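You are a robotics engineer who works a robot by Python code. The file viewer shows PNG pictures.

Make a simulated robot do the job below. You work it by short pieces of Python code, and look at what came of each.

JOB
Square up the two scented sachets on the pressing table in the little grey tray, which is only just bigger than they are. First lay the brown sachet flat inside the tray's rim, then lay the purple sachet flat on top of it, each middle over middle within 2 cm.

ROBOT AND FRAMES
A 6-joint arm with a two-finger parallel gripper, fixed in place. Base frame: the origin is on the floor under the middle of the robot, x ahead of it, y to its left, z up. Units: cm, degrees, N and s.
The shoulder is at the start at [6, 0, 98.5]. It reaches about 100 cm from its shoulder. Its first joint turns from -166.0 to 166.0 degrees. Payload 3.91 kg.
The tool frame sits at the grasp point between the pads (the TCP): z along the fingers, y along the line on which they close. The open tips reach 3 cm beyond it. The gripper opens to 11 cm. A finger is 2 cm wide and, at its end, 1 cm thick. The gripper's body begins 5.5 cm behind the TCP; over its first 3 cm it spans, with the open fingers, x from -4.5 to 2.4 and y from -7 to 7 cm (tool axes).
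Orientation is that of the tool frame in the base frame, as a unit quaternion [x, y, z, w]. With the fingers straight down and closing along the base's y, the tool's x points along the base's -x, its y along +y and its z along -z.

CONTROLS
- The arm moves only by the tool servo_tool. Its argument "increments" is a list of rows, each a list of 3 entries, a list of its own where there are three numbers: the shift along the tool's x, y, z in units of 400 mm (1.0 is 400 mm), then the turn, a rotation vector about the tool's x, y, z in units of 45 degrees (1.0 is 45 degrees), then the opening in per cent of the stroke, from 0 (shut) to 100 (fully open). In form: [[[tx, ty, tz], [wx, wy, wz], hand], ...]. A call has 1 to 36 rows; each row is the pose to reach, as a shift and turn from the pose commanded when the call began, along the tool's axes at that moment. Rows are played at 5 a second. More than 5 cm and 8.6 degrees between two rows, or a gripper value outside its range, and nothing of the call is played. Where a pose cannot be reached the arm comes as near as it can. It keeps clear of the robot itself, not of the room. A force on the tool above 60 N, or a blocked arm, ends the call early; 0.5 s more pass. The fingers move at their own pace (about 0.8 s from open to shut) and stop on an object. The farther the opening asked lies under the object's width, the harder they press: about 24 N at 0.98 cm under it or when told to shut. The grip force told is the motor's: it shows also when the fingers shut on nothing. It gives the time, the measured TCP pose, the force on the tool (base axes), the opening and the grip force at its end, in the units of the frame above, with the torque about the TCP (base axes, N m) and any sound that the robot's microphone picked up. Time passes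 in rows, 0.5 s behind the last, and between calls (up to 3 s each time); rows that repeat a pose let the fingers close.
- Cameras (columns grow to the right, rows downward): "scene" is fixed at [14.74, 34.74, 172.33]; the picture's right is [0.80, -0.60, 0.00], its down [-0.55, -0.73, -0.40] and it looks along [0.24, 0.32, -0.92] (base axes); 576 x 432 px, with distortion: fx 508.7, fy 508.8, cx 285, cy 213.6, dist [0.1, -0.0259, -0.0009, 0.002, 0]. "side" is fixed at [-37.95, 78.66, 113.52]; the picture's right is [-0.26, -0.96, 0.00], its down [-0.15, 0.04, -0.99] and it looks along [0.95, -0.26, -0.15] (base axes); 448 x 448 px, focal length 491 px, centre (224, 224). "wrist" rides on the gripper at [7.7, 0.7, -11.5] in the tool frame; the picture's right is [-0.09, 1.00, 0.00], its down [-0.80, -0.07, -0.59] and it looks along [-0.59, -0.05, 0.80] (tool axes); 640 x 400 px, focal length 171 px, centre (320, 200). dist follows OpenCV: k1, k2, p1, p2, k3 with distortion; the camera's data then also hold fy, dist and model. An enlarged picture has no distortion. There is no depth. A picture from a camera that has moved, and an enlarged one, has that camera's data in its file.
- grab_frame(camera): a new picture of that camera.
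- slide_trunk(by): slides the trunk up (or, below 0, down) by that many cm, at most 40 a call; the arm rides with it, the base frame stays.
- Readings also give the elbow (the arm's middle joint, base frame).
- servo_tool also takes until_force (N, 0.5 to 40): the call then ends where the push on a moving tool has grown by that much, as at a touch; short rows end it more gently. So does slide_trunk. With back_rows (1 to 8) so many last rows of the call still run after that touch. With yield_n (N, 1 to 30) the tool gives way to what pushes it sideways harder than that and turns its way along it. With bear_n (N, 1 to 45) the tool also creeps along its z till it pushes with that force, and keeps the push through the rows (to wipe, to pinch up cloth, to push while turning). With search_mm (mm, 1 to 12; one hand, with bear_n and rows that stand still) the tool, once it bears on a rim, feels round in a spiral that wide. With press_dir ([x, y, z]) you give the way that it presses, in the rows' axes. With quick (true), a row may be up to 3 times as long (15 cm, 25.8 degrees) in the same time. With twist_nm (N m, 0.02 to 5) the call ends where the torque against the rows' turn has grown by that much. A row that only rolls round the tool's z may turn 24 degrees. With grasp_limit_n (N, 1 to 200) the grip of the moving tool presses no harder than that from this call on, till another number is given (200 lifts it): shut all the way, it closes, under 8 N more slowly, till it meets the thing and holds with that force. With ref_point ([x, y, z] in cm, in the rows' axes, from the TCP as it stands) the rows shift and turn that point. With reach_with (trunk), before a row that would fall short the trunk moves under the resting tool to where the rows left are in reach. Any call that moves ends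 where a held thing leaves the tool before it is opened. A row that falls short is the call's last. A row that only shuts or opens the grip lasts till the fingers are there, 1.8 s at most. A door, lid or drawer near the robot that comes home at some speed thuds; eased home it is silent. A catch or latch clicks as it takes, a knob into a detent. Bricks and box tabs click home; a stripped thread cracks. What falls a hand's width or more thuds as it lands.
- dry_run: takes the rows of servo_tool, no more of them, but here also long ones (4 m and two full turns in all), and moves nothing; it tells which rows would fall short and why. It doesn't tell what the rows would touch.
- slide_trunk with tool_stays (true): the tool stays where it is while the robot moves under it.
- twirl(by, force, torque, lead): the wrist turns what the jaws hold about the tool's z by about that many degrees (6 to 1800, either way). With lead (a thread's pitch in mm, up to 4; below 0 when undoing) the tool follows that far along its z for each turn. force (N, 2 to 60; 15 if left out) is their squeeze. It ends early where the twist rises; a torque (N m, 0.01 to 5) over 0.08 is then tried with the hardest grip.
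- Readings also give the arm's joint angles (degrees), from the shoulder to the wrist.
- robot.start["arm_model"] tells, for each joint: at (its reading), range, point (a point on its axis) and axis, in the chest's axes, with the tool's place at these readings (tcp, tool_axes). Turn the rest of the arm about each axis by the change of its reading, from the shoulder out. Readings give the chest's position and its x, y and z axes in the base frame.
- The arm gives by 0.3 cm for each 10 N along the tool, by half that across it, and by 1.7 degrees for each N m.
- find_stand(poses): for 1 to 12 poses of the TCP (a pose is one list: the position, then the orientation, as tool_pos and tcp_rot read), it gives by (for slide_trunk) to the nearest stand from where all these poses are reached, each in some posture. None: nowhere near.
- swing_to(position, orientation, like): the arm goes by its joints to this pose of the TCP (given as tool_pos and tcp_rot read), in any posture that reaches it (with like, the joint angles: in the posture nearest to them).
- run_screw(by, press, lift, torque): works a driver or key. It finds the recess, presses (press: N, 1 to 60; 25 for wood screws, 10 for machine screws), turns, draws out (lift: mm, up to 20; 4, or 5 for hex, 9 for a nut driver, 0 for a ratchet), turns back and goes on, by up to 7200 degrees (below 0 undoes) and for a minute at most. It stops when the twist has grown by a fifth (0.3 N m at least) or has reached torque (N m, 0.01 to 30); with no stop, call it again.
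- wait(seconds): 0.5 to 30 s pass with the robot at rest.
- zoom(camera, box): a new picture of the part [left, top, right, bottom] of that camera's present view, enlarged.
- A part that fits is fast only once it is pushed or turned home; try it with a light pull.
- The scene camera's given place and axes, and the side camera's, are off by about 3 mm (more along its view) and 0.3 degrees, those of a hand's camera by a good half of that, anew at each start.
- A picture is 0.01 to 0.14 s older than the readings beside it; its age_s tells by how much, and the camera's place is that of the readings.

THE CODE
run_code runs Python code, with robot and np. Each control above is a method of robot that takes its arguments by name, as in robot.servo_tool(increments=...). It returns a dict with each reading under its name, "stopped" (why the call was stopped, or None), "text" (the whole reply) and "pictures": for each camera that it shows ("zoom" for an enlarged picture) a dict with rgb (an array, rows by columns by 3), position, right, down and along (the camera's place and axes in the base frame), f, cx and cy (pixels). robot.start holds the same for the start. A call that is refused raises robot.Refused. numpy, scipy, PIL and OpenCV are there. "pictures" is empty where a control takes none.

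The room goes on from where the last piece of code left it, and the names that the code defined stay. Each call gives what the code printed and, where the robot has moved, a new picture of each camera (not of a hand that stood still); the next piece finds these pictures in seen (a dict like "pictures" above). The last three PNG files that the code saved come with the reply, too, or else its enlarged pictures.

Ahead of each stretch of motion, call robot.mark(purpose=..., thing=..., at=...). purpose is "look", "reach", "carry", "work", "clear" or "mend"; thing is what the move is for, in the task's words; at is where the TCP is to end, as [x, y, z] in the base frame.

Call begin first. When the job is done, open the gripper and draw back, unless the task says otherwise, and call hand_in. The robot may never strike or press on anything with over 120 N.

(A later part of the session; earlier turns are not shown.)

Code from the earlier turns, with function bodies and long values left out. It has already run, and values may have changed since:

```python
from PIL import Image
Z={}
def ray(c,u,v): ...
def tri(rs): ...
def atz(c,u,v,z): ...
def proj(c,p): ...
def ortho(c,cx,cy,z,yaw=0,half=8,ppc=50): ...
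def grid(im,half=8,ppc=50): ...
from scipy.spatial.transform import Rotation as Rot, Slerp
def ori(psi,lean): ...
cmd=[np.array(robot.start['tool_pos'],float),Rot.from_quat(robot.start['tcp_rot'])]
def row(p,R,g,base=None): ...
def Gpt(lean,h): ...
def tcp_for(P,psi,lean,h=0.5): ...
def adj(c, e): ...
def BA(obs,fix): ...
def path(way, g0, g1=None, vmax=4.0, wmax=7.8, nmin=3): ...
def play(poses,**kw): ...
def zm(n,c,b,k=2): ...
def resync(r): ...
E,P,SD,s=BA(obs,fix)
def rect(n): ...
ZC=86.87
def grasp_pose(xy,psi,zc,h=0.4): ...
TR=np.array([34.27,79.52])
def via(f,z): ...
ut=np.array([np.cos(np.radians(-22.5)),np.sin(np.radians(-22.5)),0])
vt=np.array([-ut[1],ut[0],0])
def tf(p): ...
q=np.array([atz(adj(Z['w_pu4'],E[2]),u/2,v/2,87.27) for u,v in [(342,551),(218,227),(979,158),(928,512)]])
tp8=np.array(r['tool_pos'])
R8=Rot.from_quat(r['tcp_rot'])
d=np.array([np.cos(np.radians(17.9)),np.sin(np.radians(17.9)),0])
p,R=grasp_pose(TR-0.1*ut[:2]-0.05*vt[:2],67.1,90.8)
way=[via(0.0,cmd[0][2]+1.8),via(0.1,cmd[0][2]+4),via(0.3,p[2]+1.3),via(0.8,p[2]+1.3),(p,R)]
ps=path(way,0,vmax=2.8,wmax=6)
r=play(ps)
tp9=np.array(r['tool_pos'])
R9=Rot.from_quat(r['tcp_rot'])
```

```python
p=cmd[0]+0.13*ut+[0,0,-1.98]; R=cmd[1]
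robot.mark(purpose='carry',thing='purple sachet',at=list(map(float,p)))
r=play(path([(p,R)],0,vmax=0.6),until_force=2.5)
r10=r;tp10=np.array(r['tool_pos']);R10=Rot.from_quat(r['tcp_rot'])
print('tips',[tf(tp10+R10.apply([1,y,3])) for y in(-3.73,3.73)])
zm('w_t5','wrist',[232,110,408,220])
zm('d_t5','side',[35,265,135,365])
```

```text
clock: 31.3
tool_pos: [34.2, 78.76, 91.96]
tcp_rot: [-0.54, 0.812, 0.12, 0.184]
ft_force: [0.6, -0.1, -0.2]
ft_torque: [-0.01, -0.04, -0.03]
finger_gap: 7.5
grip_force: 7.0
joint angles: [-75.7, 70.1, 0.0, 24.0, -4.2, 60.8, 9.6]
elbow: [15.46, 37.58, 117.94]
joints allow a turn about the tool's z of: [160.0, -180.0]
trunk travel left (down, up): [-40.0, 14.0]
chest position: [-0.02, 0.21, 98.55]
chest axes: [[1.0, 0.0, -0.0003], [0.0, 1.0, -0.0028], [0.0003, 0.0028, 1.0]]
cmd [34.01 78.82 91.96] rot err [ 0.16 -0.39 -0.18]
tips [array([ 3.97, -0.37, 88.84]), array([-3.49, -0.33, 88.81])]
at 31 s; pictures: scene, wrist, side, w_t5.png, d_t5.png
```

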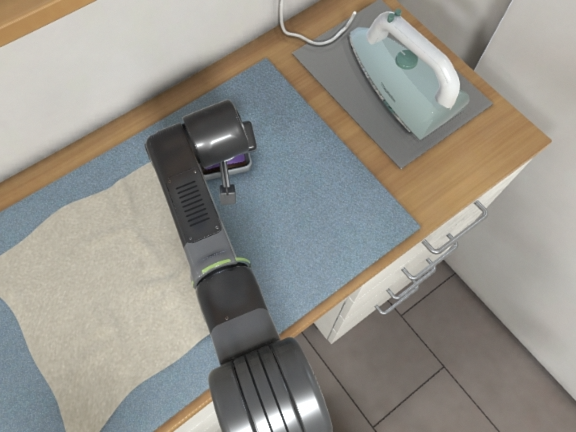

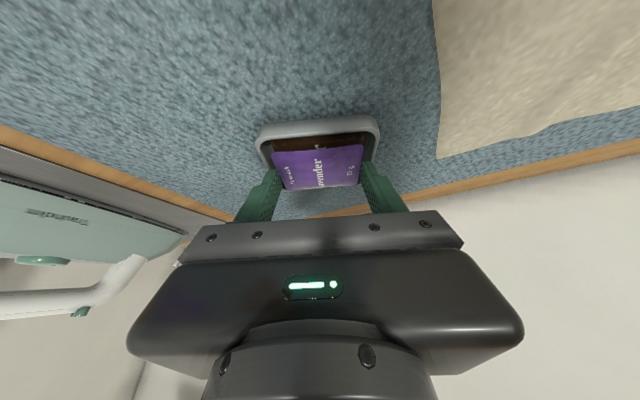

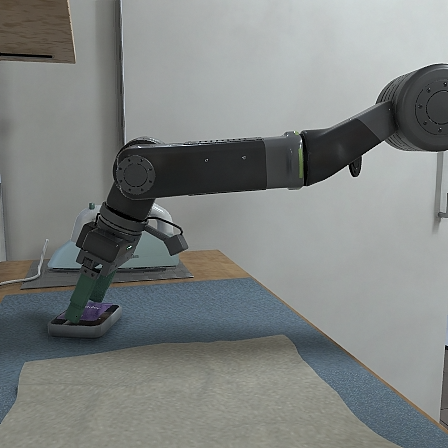

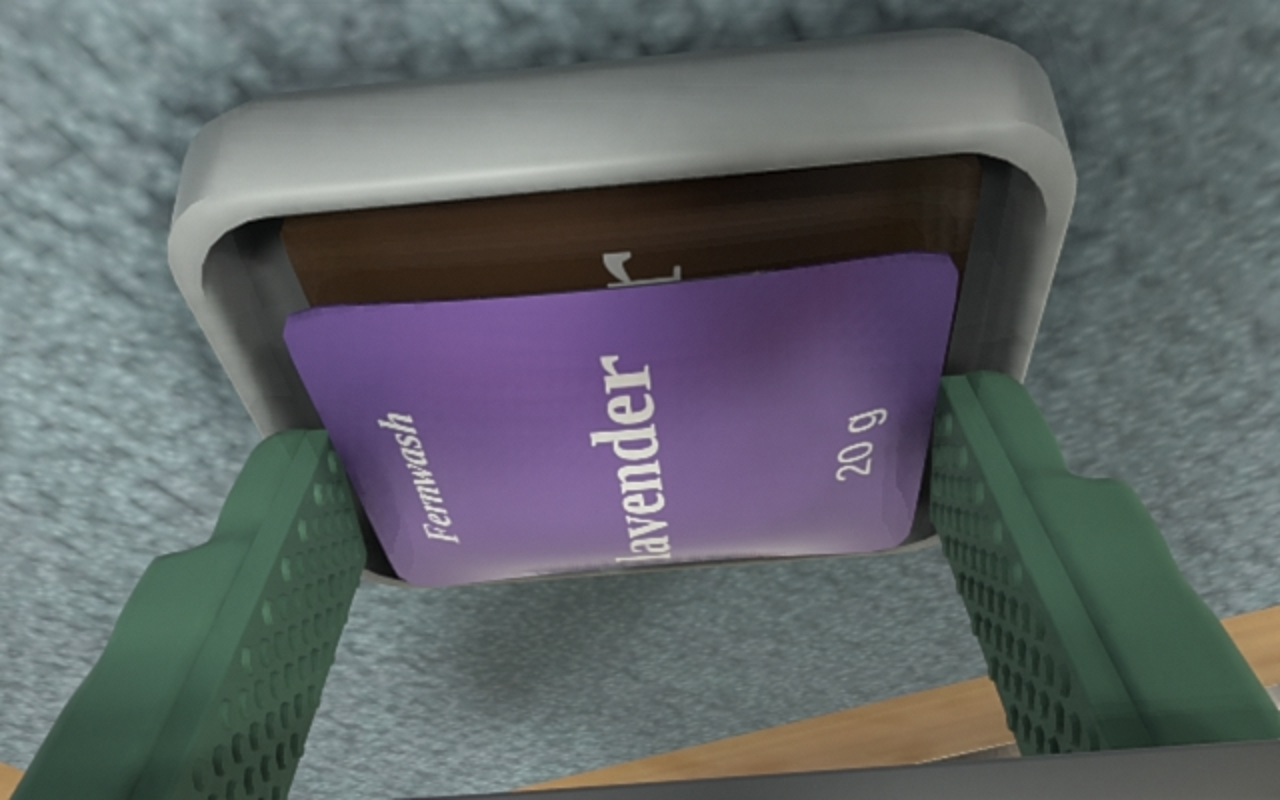

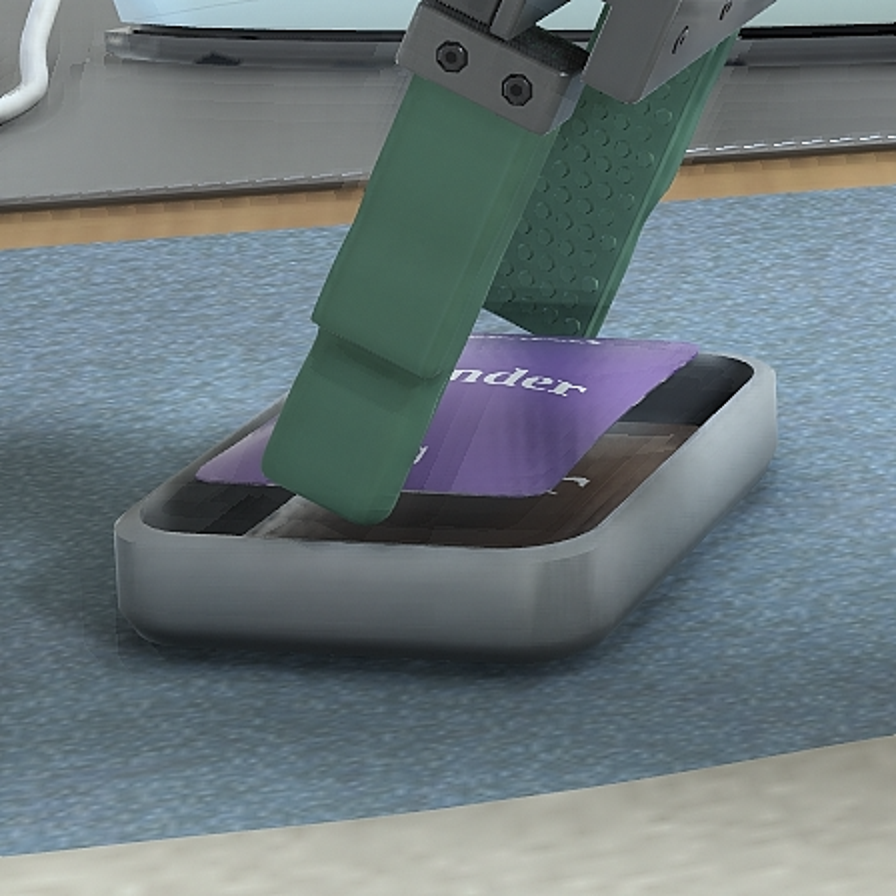

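```python
robot.mark(purpose='clear',thing='purple sachet',at=list(map(float,cmd[0])))
r=play([(cmd[0],cmd[1],g) for g in (72,77,82,88)])
zm('w_t6','wrist',[232,110,408,220])
zm('d_t6','side',[35,265,135,365])
```

```text
clock: 33.3
tool_pos: [34.03, 78.8, 92.04]
tcp_rot: [-0.541, 0.812, 0.119, 0.182]
ft_force: [-0.4, -0.6, 0.2]
mean force: [0.05, -0.08, 0.03]
ft_torque: [-0.02, -0.01, 0.0]
finger_gap: 9.72
grip_force: 0.1
joint angles: [-75.8, 70.2, 0.0, 23.7, -4.2, 61.2, 9.6]
elbow: [15.5, 37.64, 117.84]
joints allow a turn about the tool's z of: [160.0, -180.0]
trunk travel left (down, up): [-40.0, 14.0]
chest position: [-0.02, 0.2, 98.55]
chest axes: [[1.0, 0.0, -0.0003], [0.0, 1.0, -0.0027], [0.0003, 0.0027, 1.0]]
cmd [34.01 78.82 91.96] rot err [ 0.11 -0.13 -0.27]
at 33 s; pictures: scene, wrist, side, w_t6.png, d_t6.png
```

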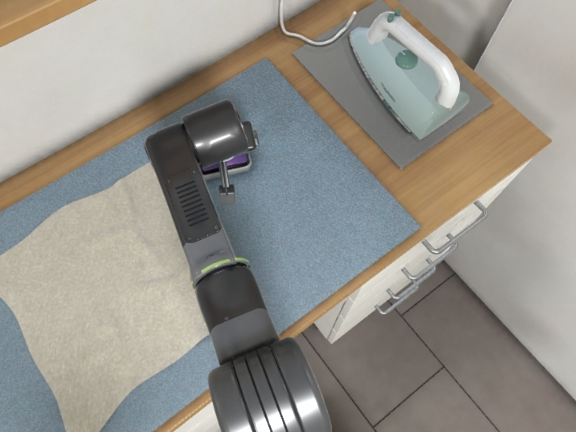

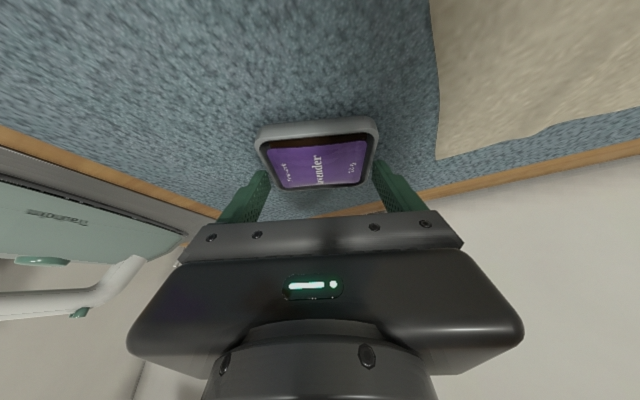

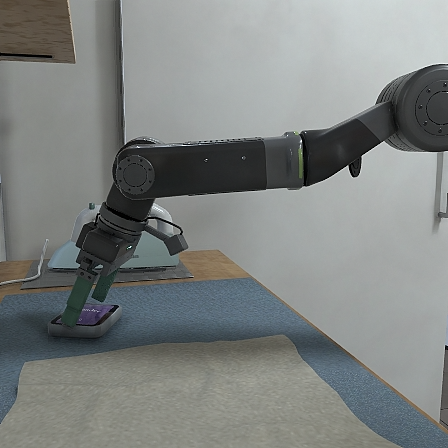

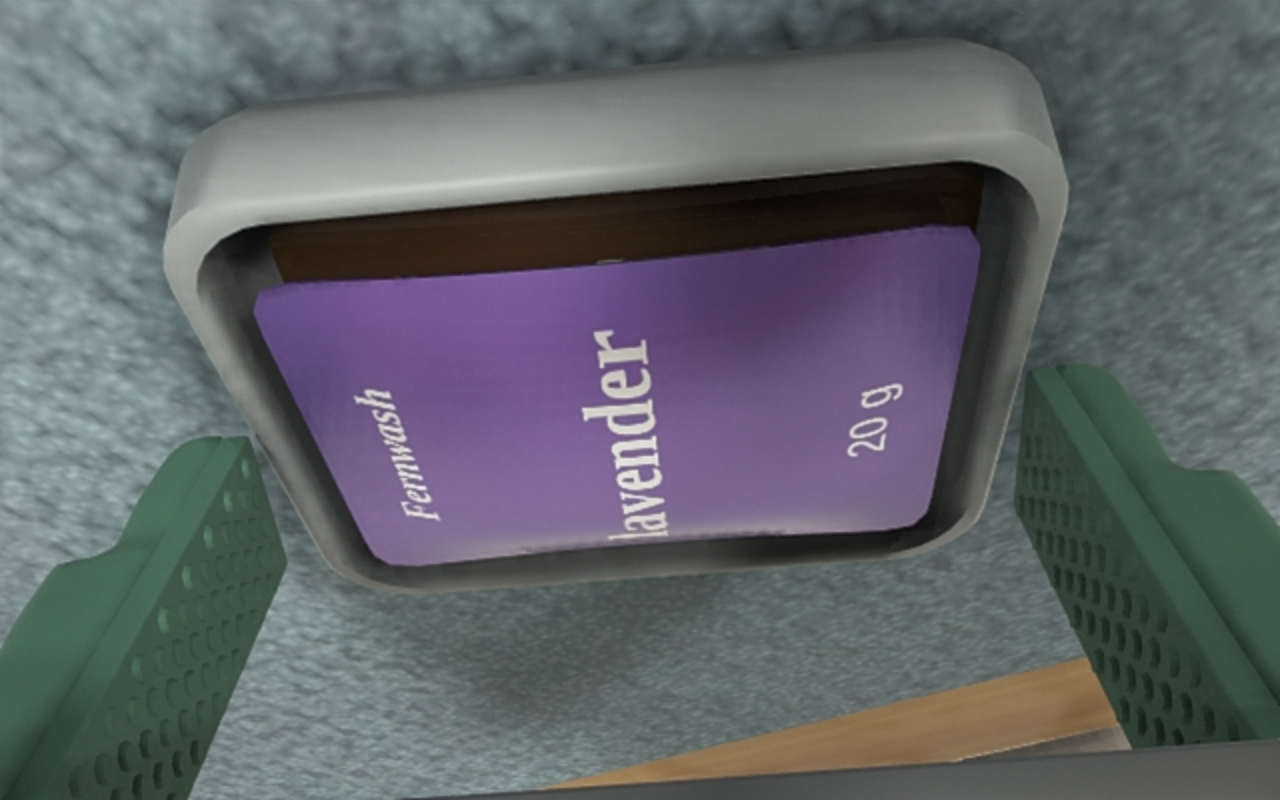

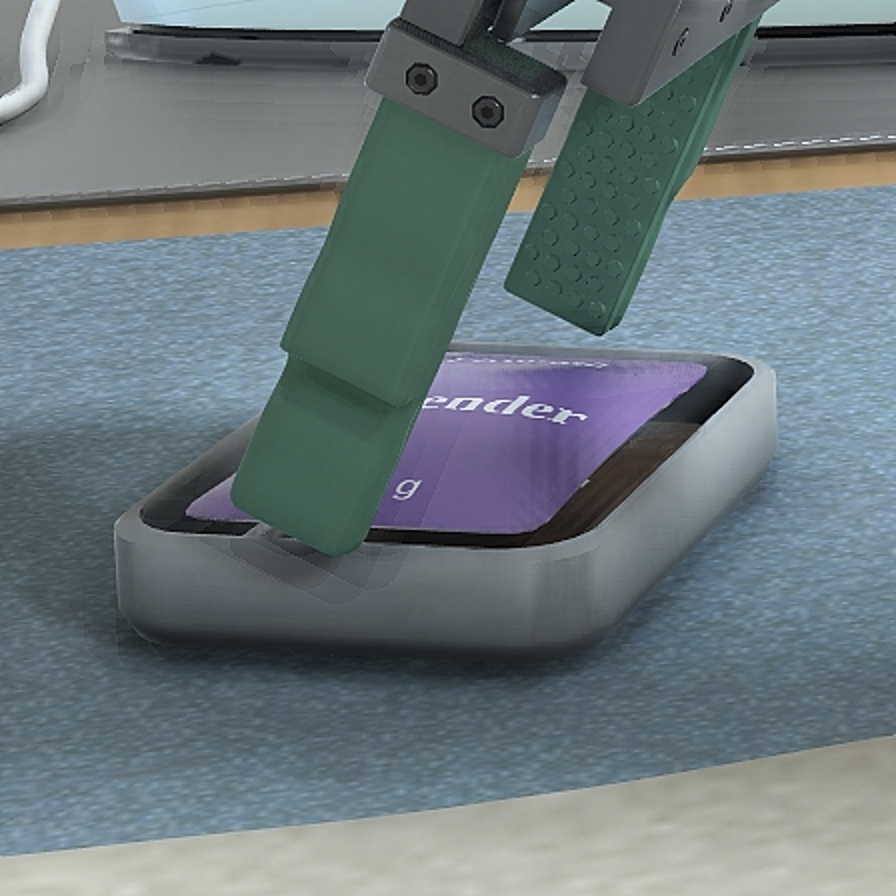

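```python
R=cmd[1];p=np.array([37.0,56.0,104.0])
w1=cmd[0]+R.apply([0,0,-4.0])
ps=path([(w1,R),(p,R)],100,vmax=3.2);print(len(ps),robot.dry_run(increments=[row(*q) for q in ps])['text'])
robot.mark(purpose='clear',thing='purple sachet',at=list(map(float,p)))
r=play(ps)
zm('s_end','scene',[175,115,271,195])
zm('d_end','side',[40,275,130,365])
Image.fromarray(grid(ortho(adj(Z['s_end'],E[0]),*TR,88.7,-22.5))).save('o3.png')
```

```text
12 every row is in reach
clock: 36.2
tool_pos: [37.19, 56.05, 103.98]
tcp_rot: [-0.543, 0.812, 0.119, 0.181]
ft_force: [0.1, 0.1, 0.6]
ft_torque: [0.02, -0.01, 0.0]
finger_gap: 11.0
grip_force: 0.1
joint angles: [-66.7, 36.0, 0.0, 67.9, 0.1, 50.9, -0.7]
elbow: [14.3, 19.67, 136.16]
joints allow a turn about the tool's z of: [170.0, -170.0]
trunk travel left (down, up): [-40.0, 14.0]
chest position: [-0.06, 0.11, 98.47]
chest axes: [[1.0, 0.0, -0.0003], [0.0, 1.0, -0.0017], [0.0003, 0.0017, 1.0]]
cmd [ 37.  56. 104.] rot err [ 0.   -0.01 -0.44]
at 36 s; pictures: scene, wrist, side, s_end.png, d_end.png, o3.png
```

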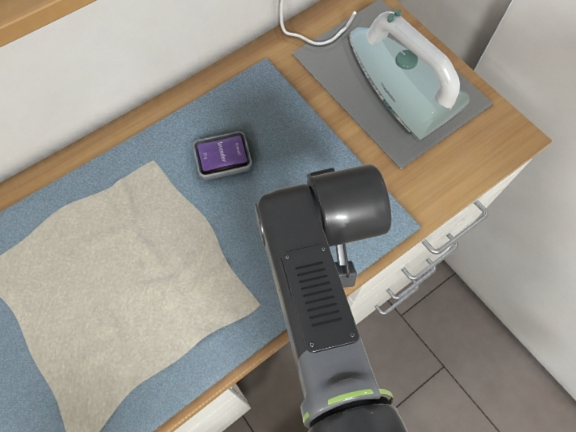

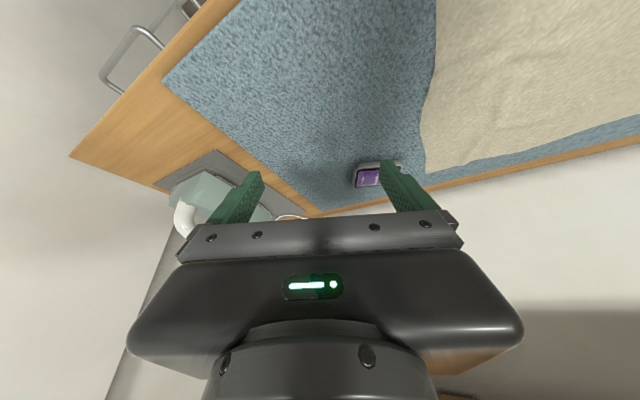

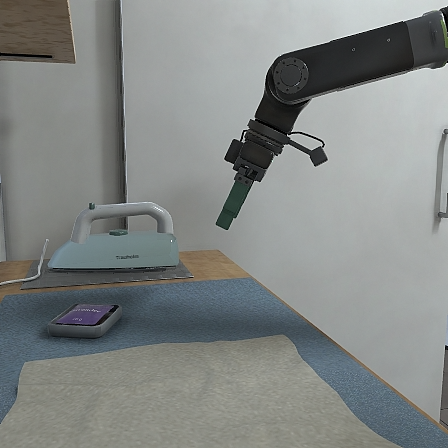

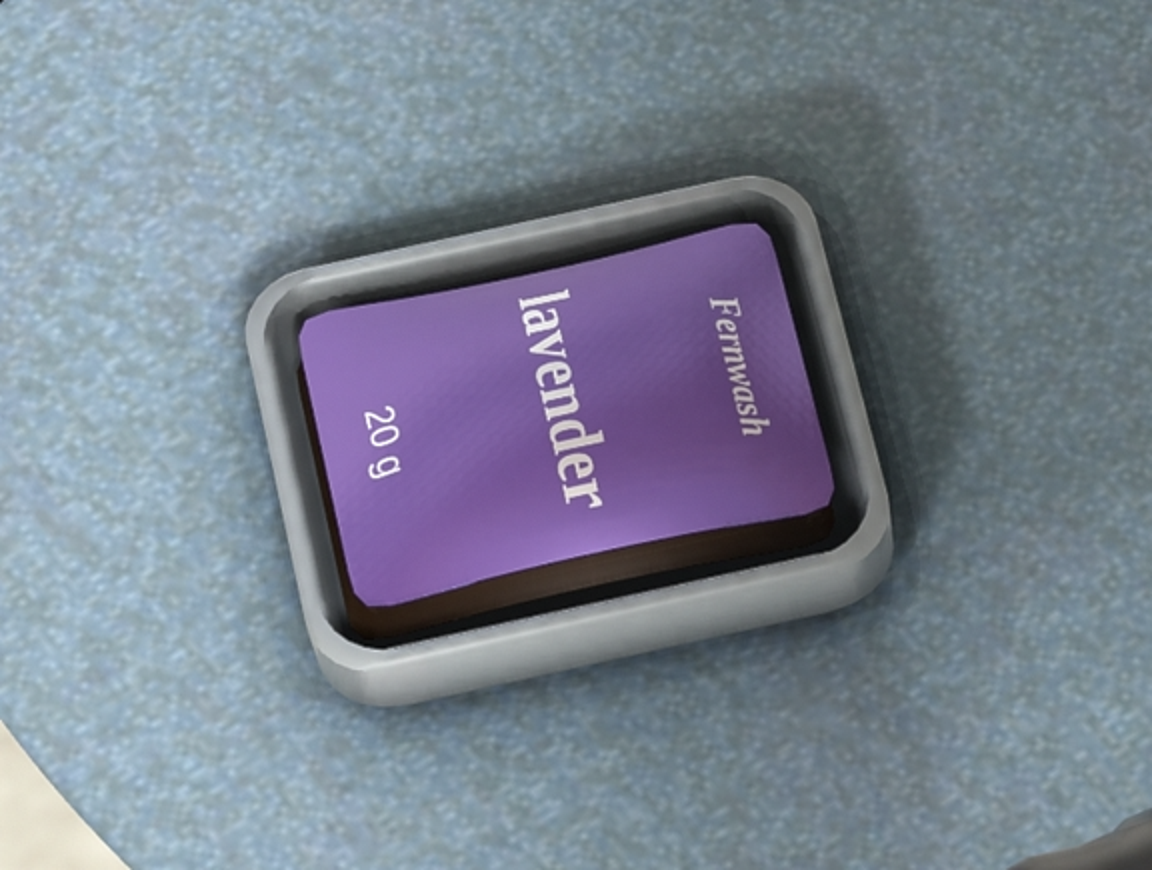

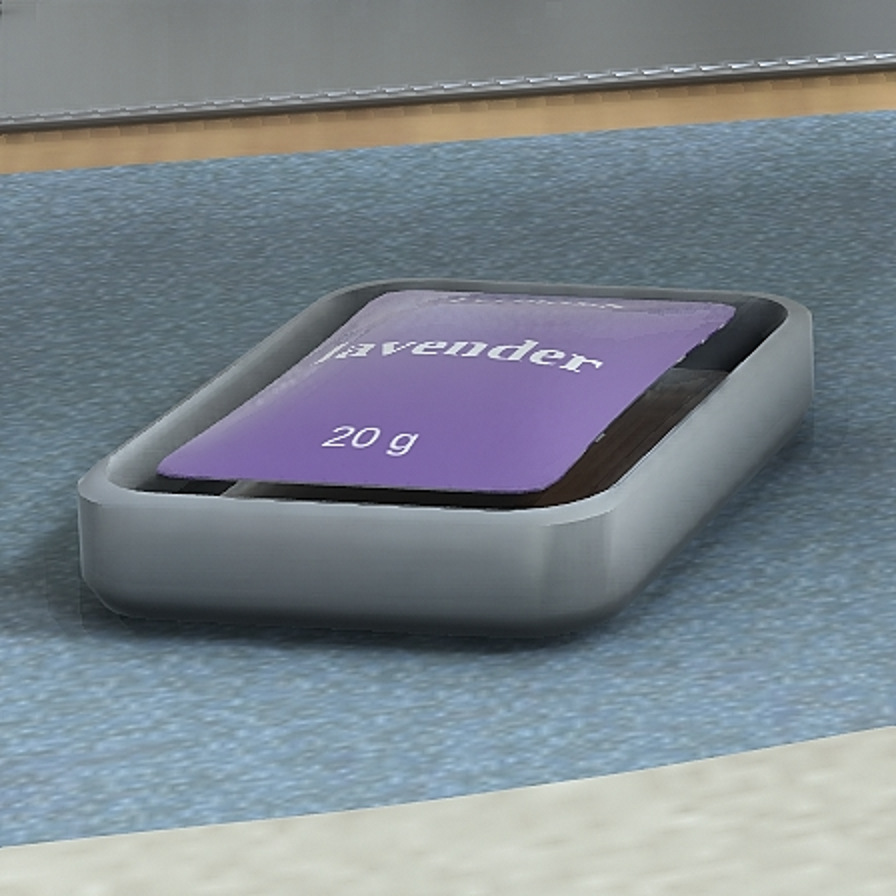

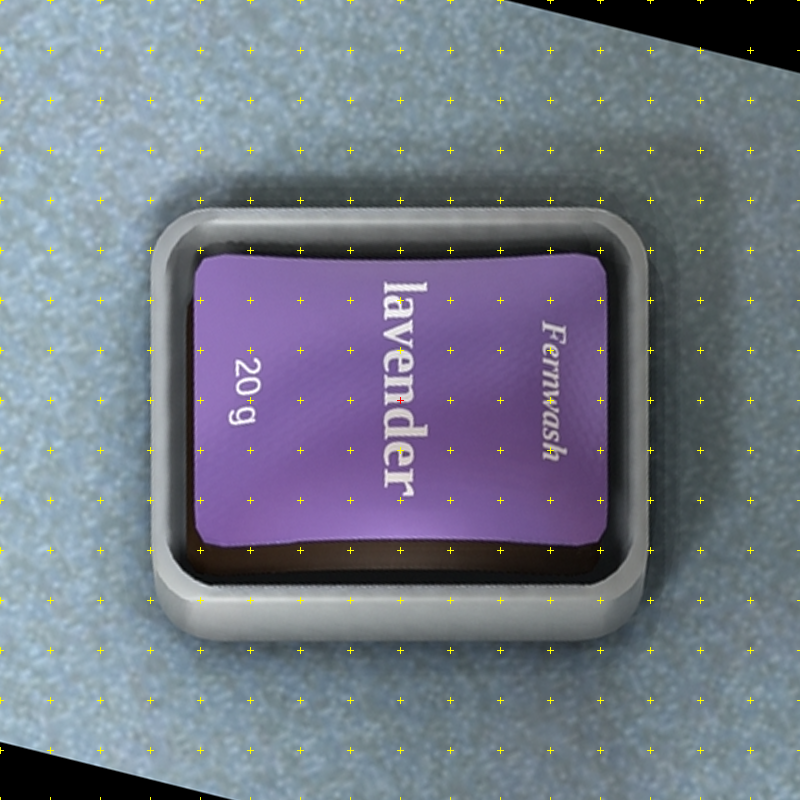

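Request:
hand_in()

```text
Handed in.
```

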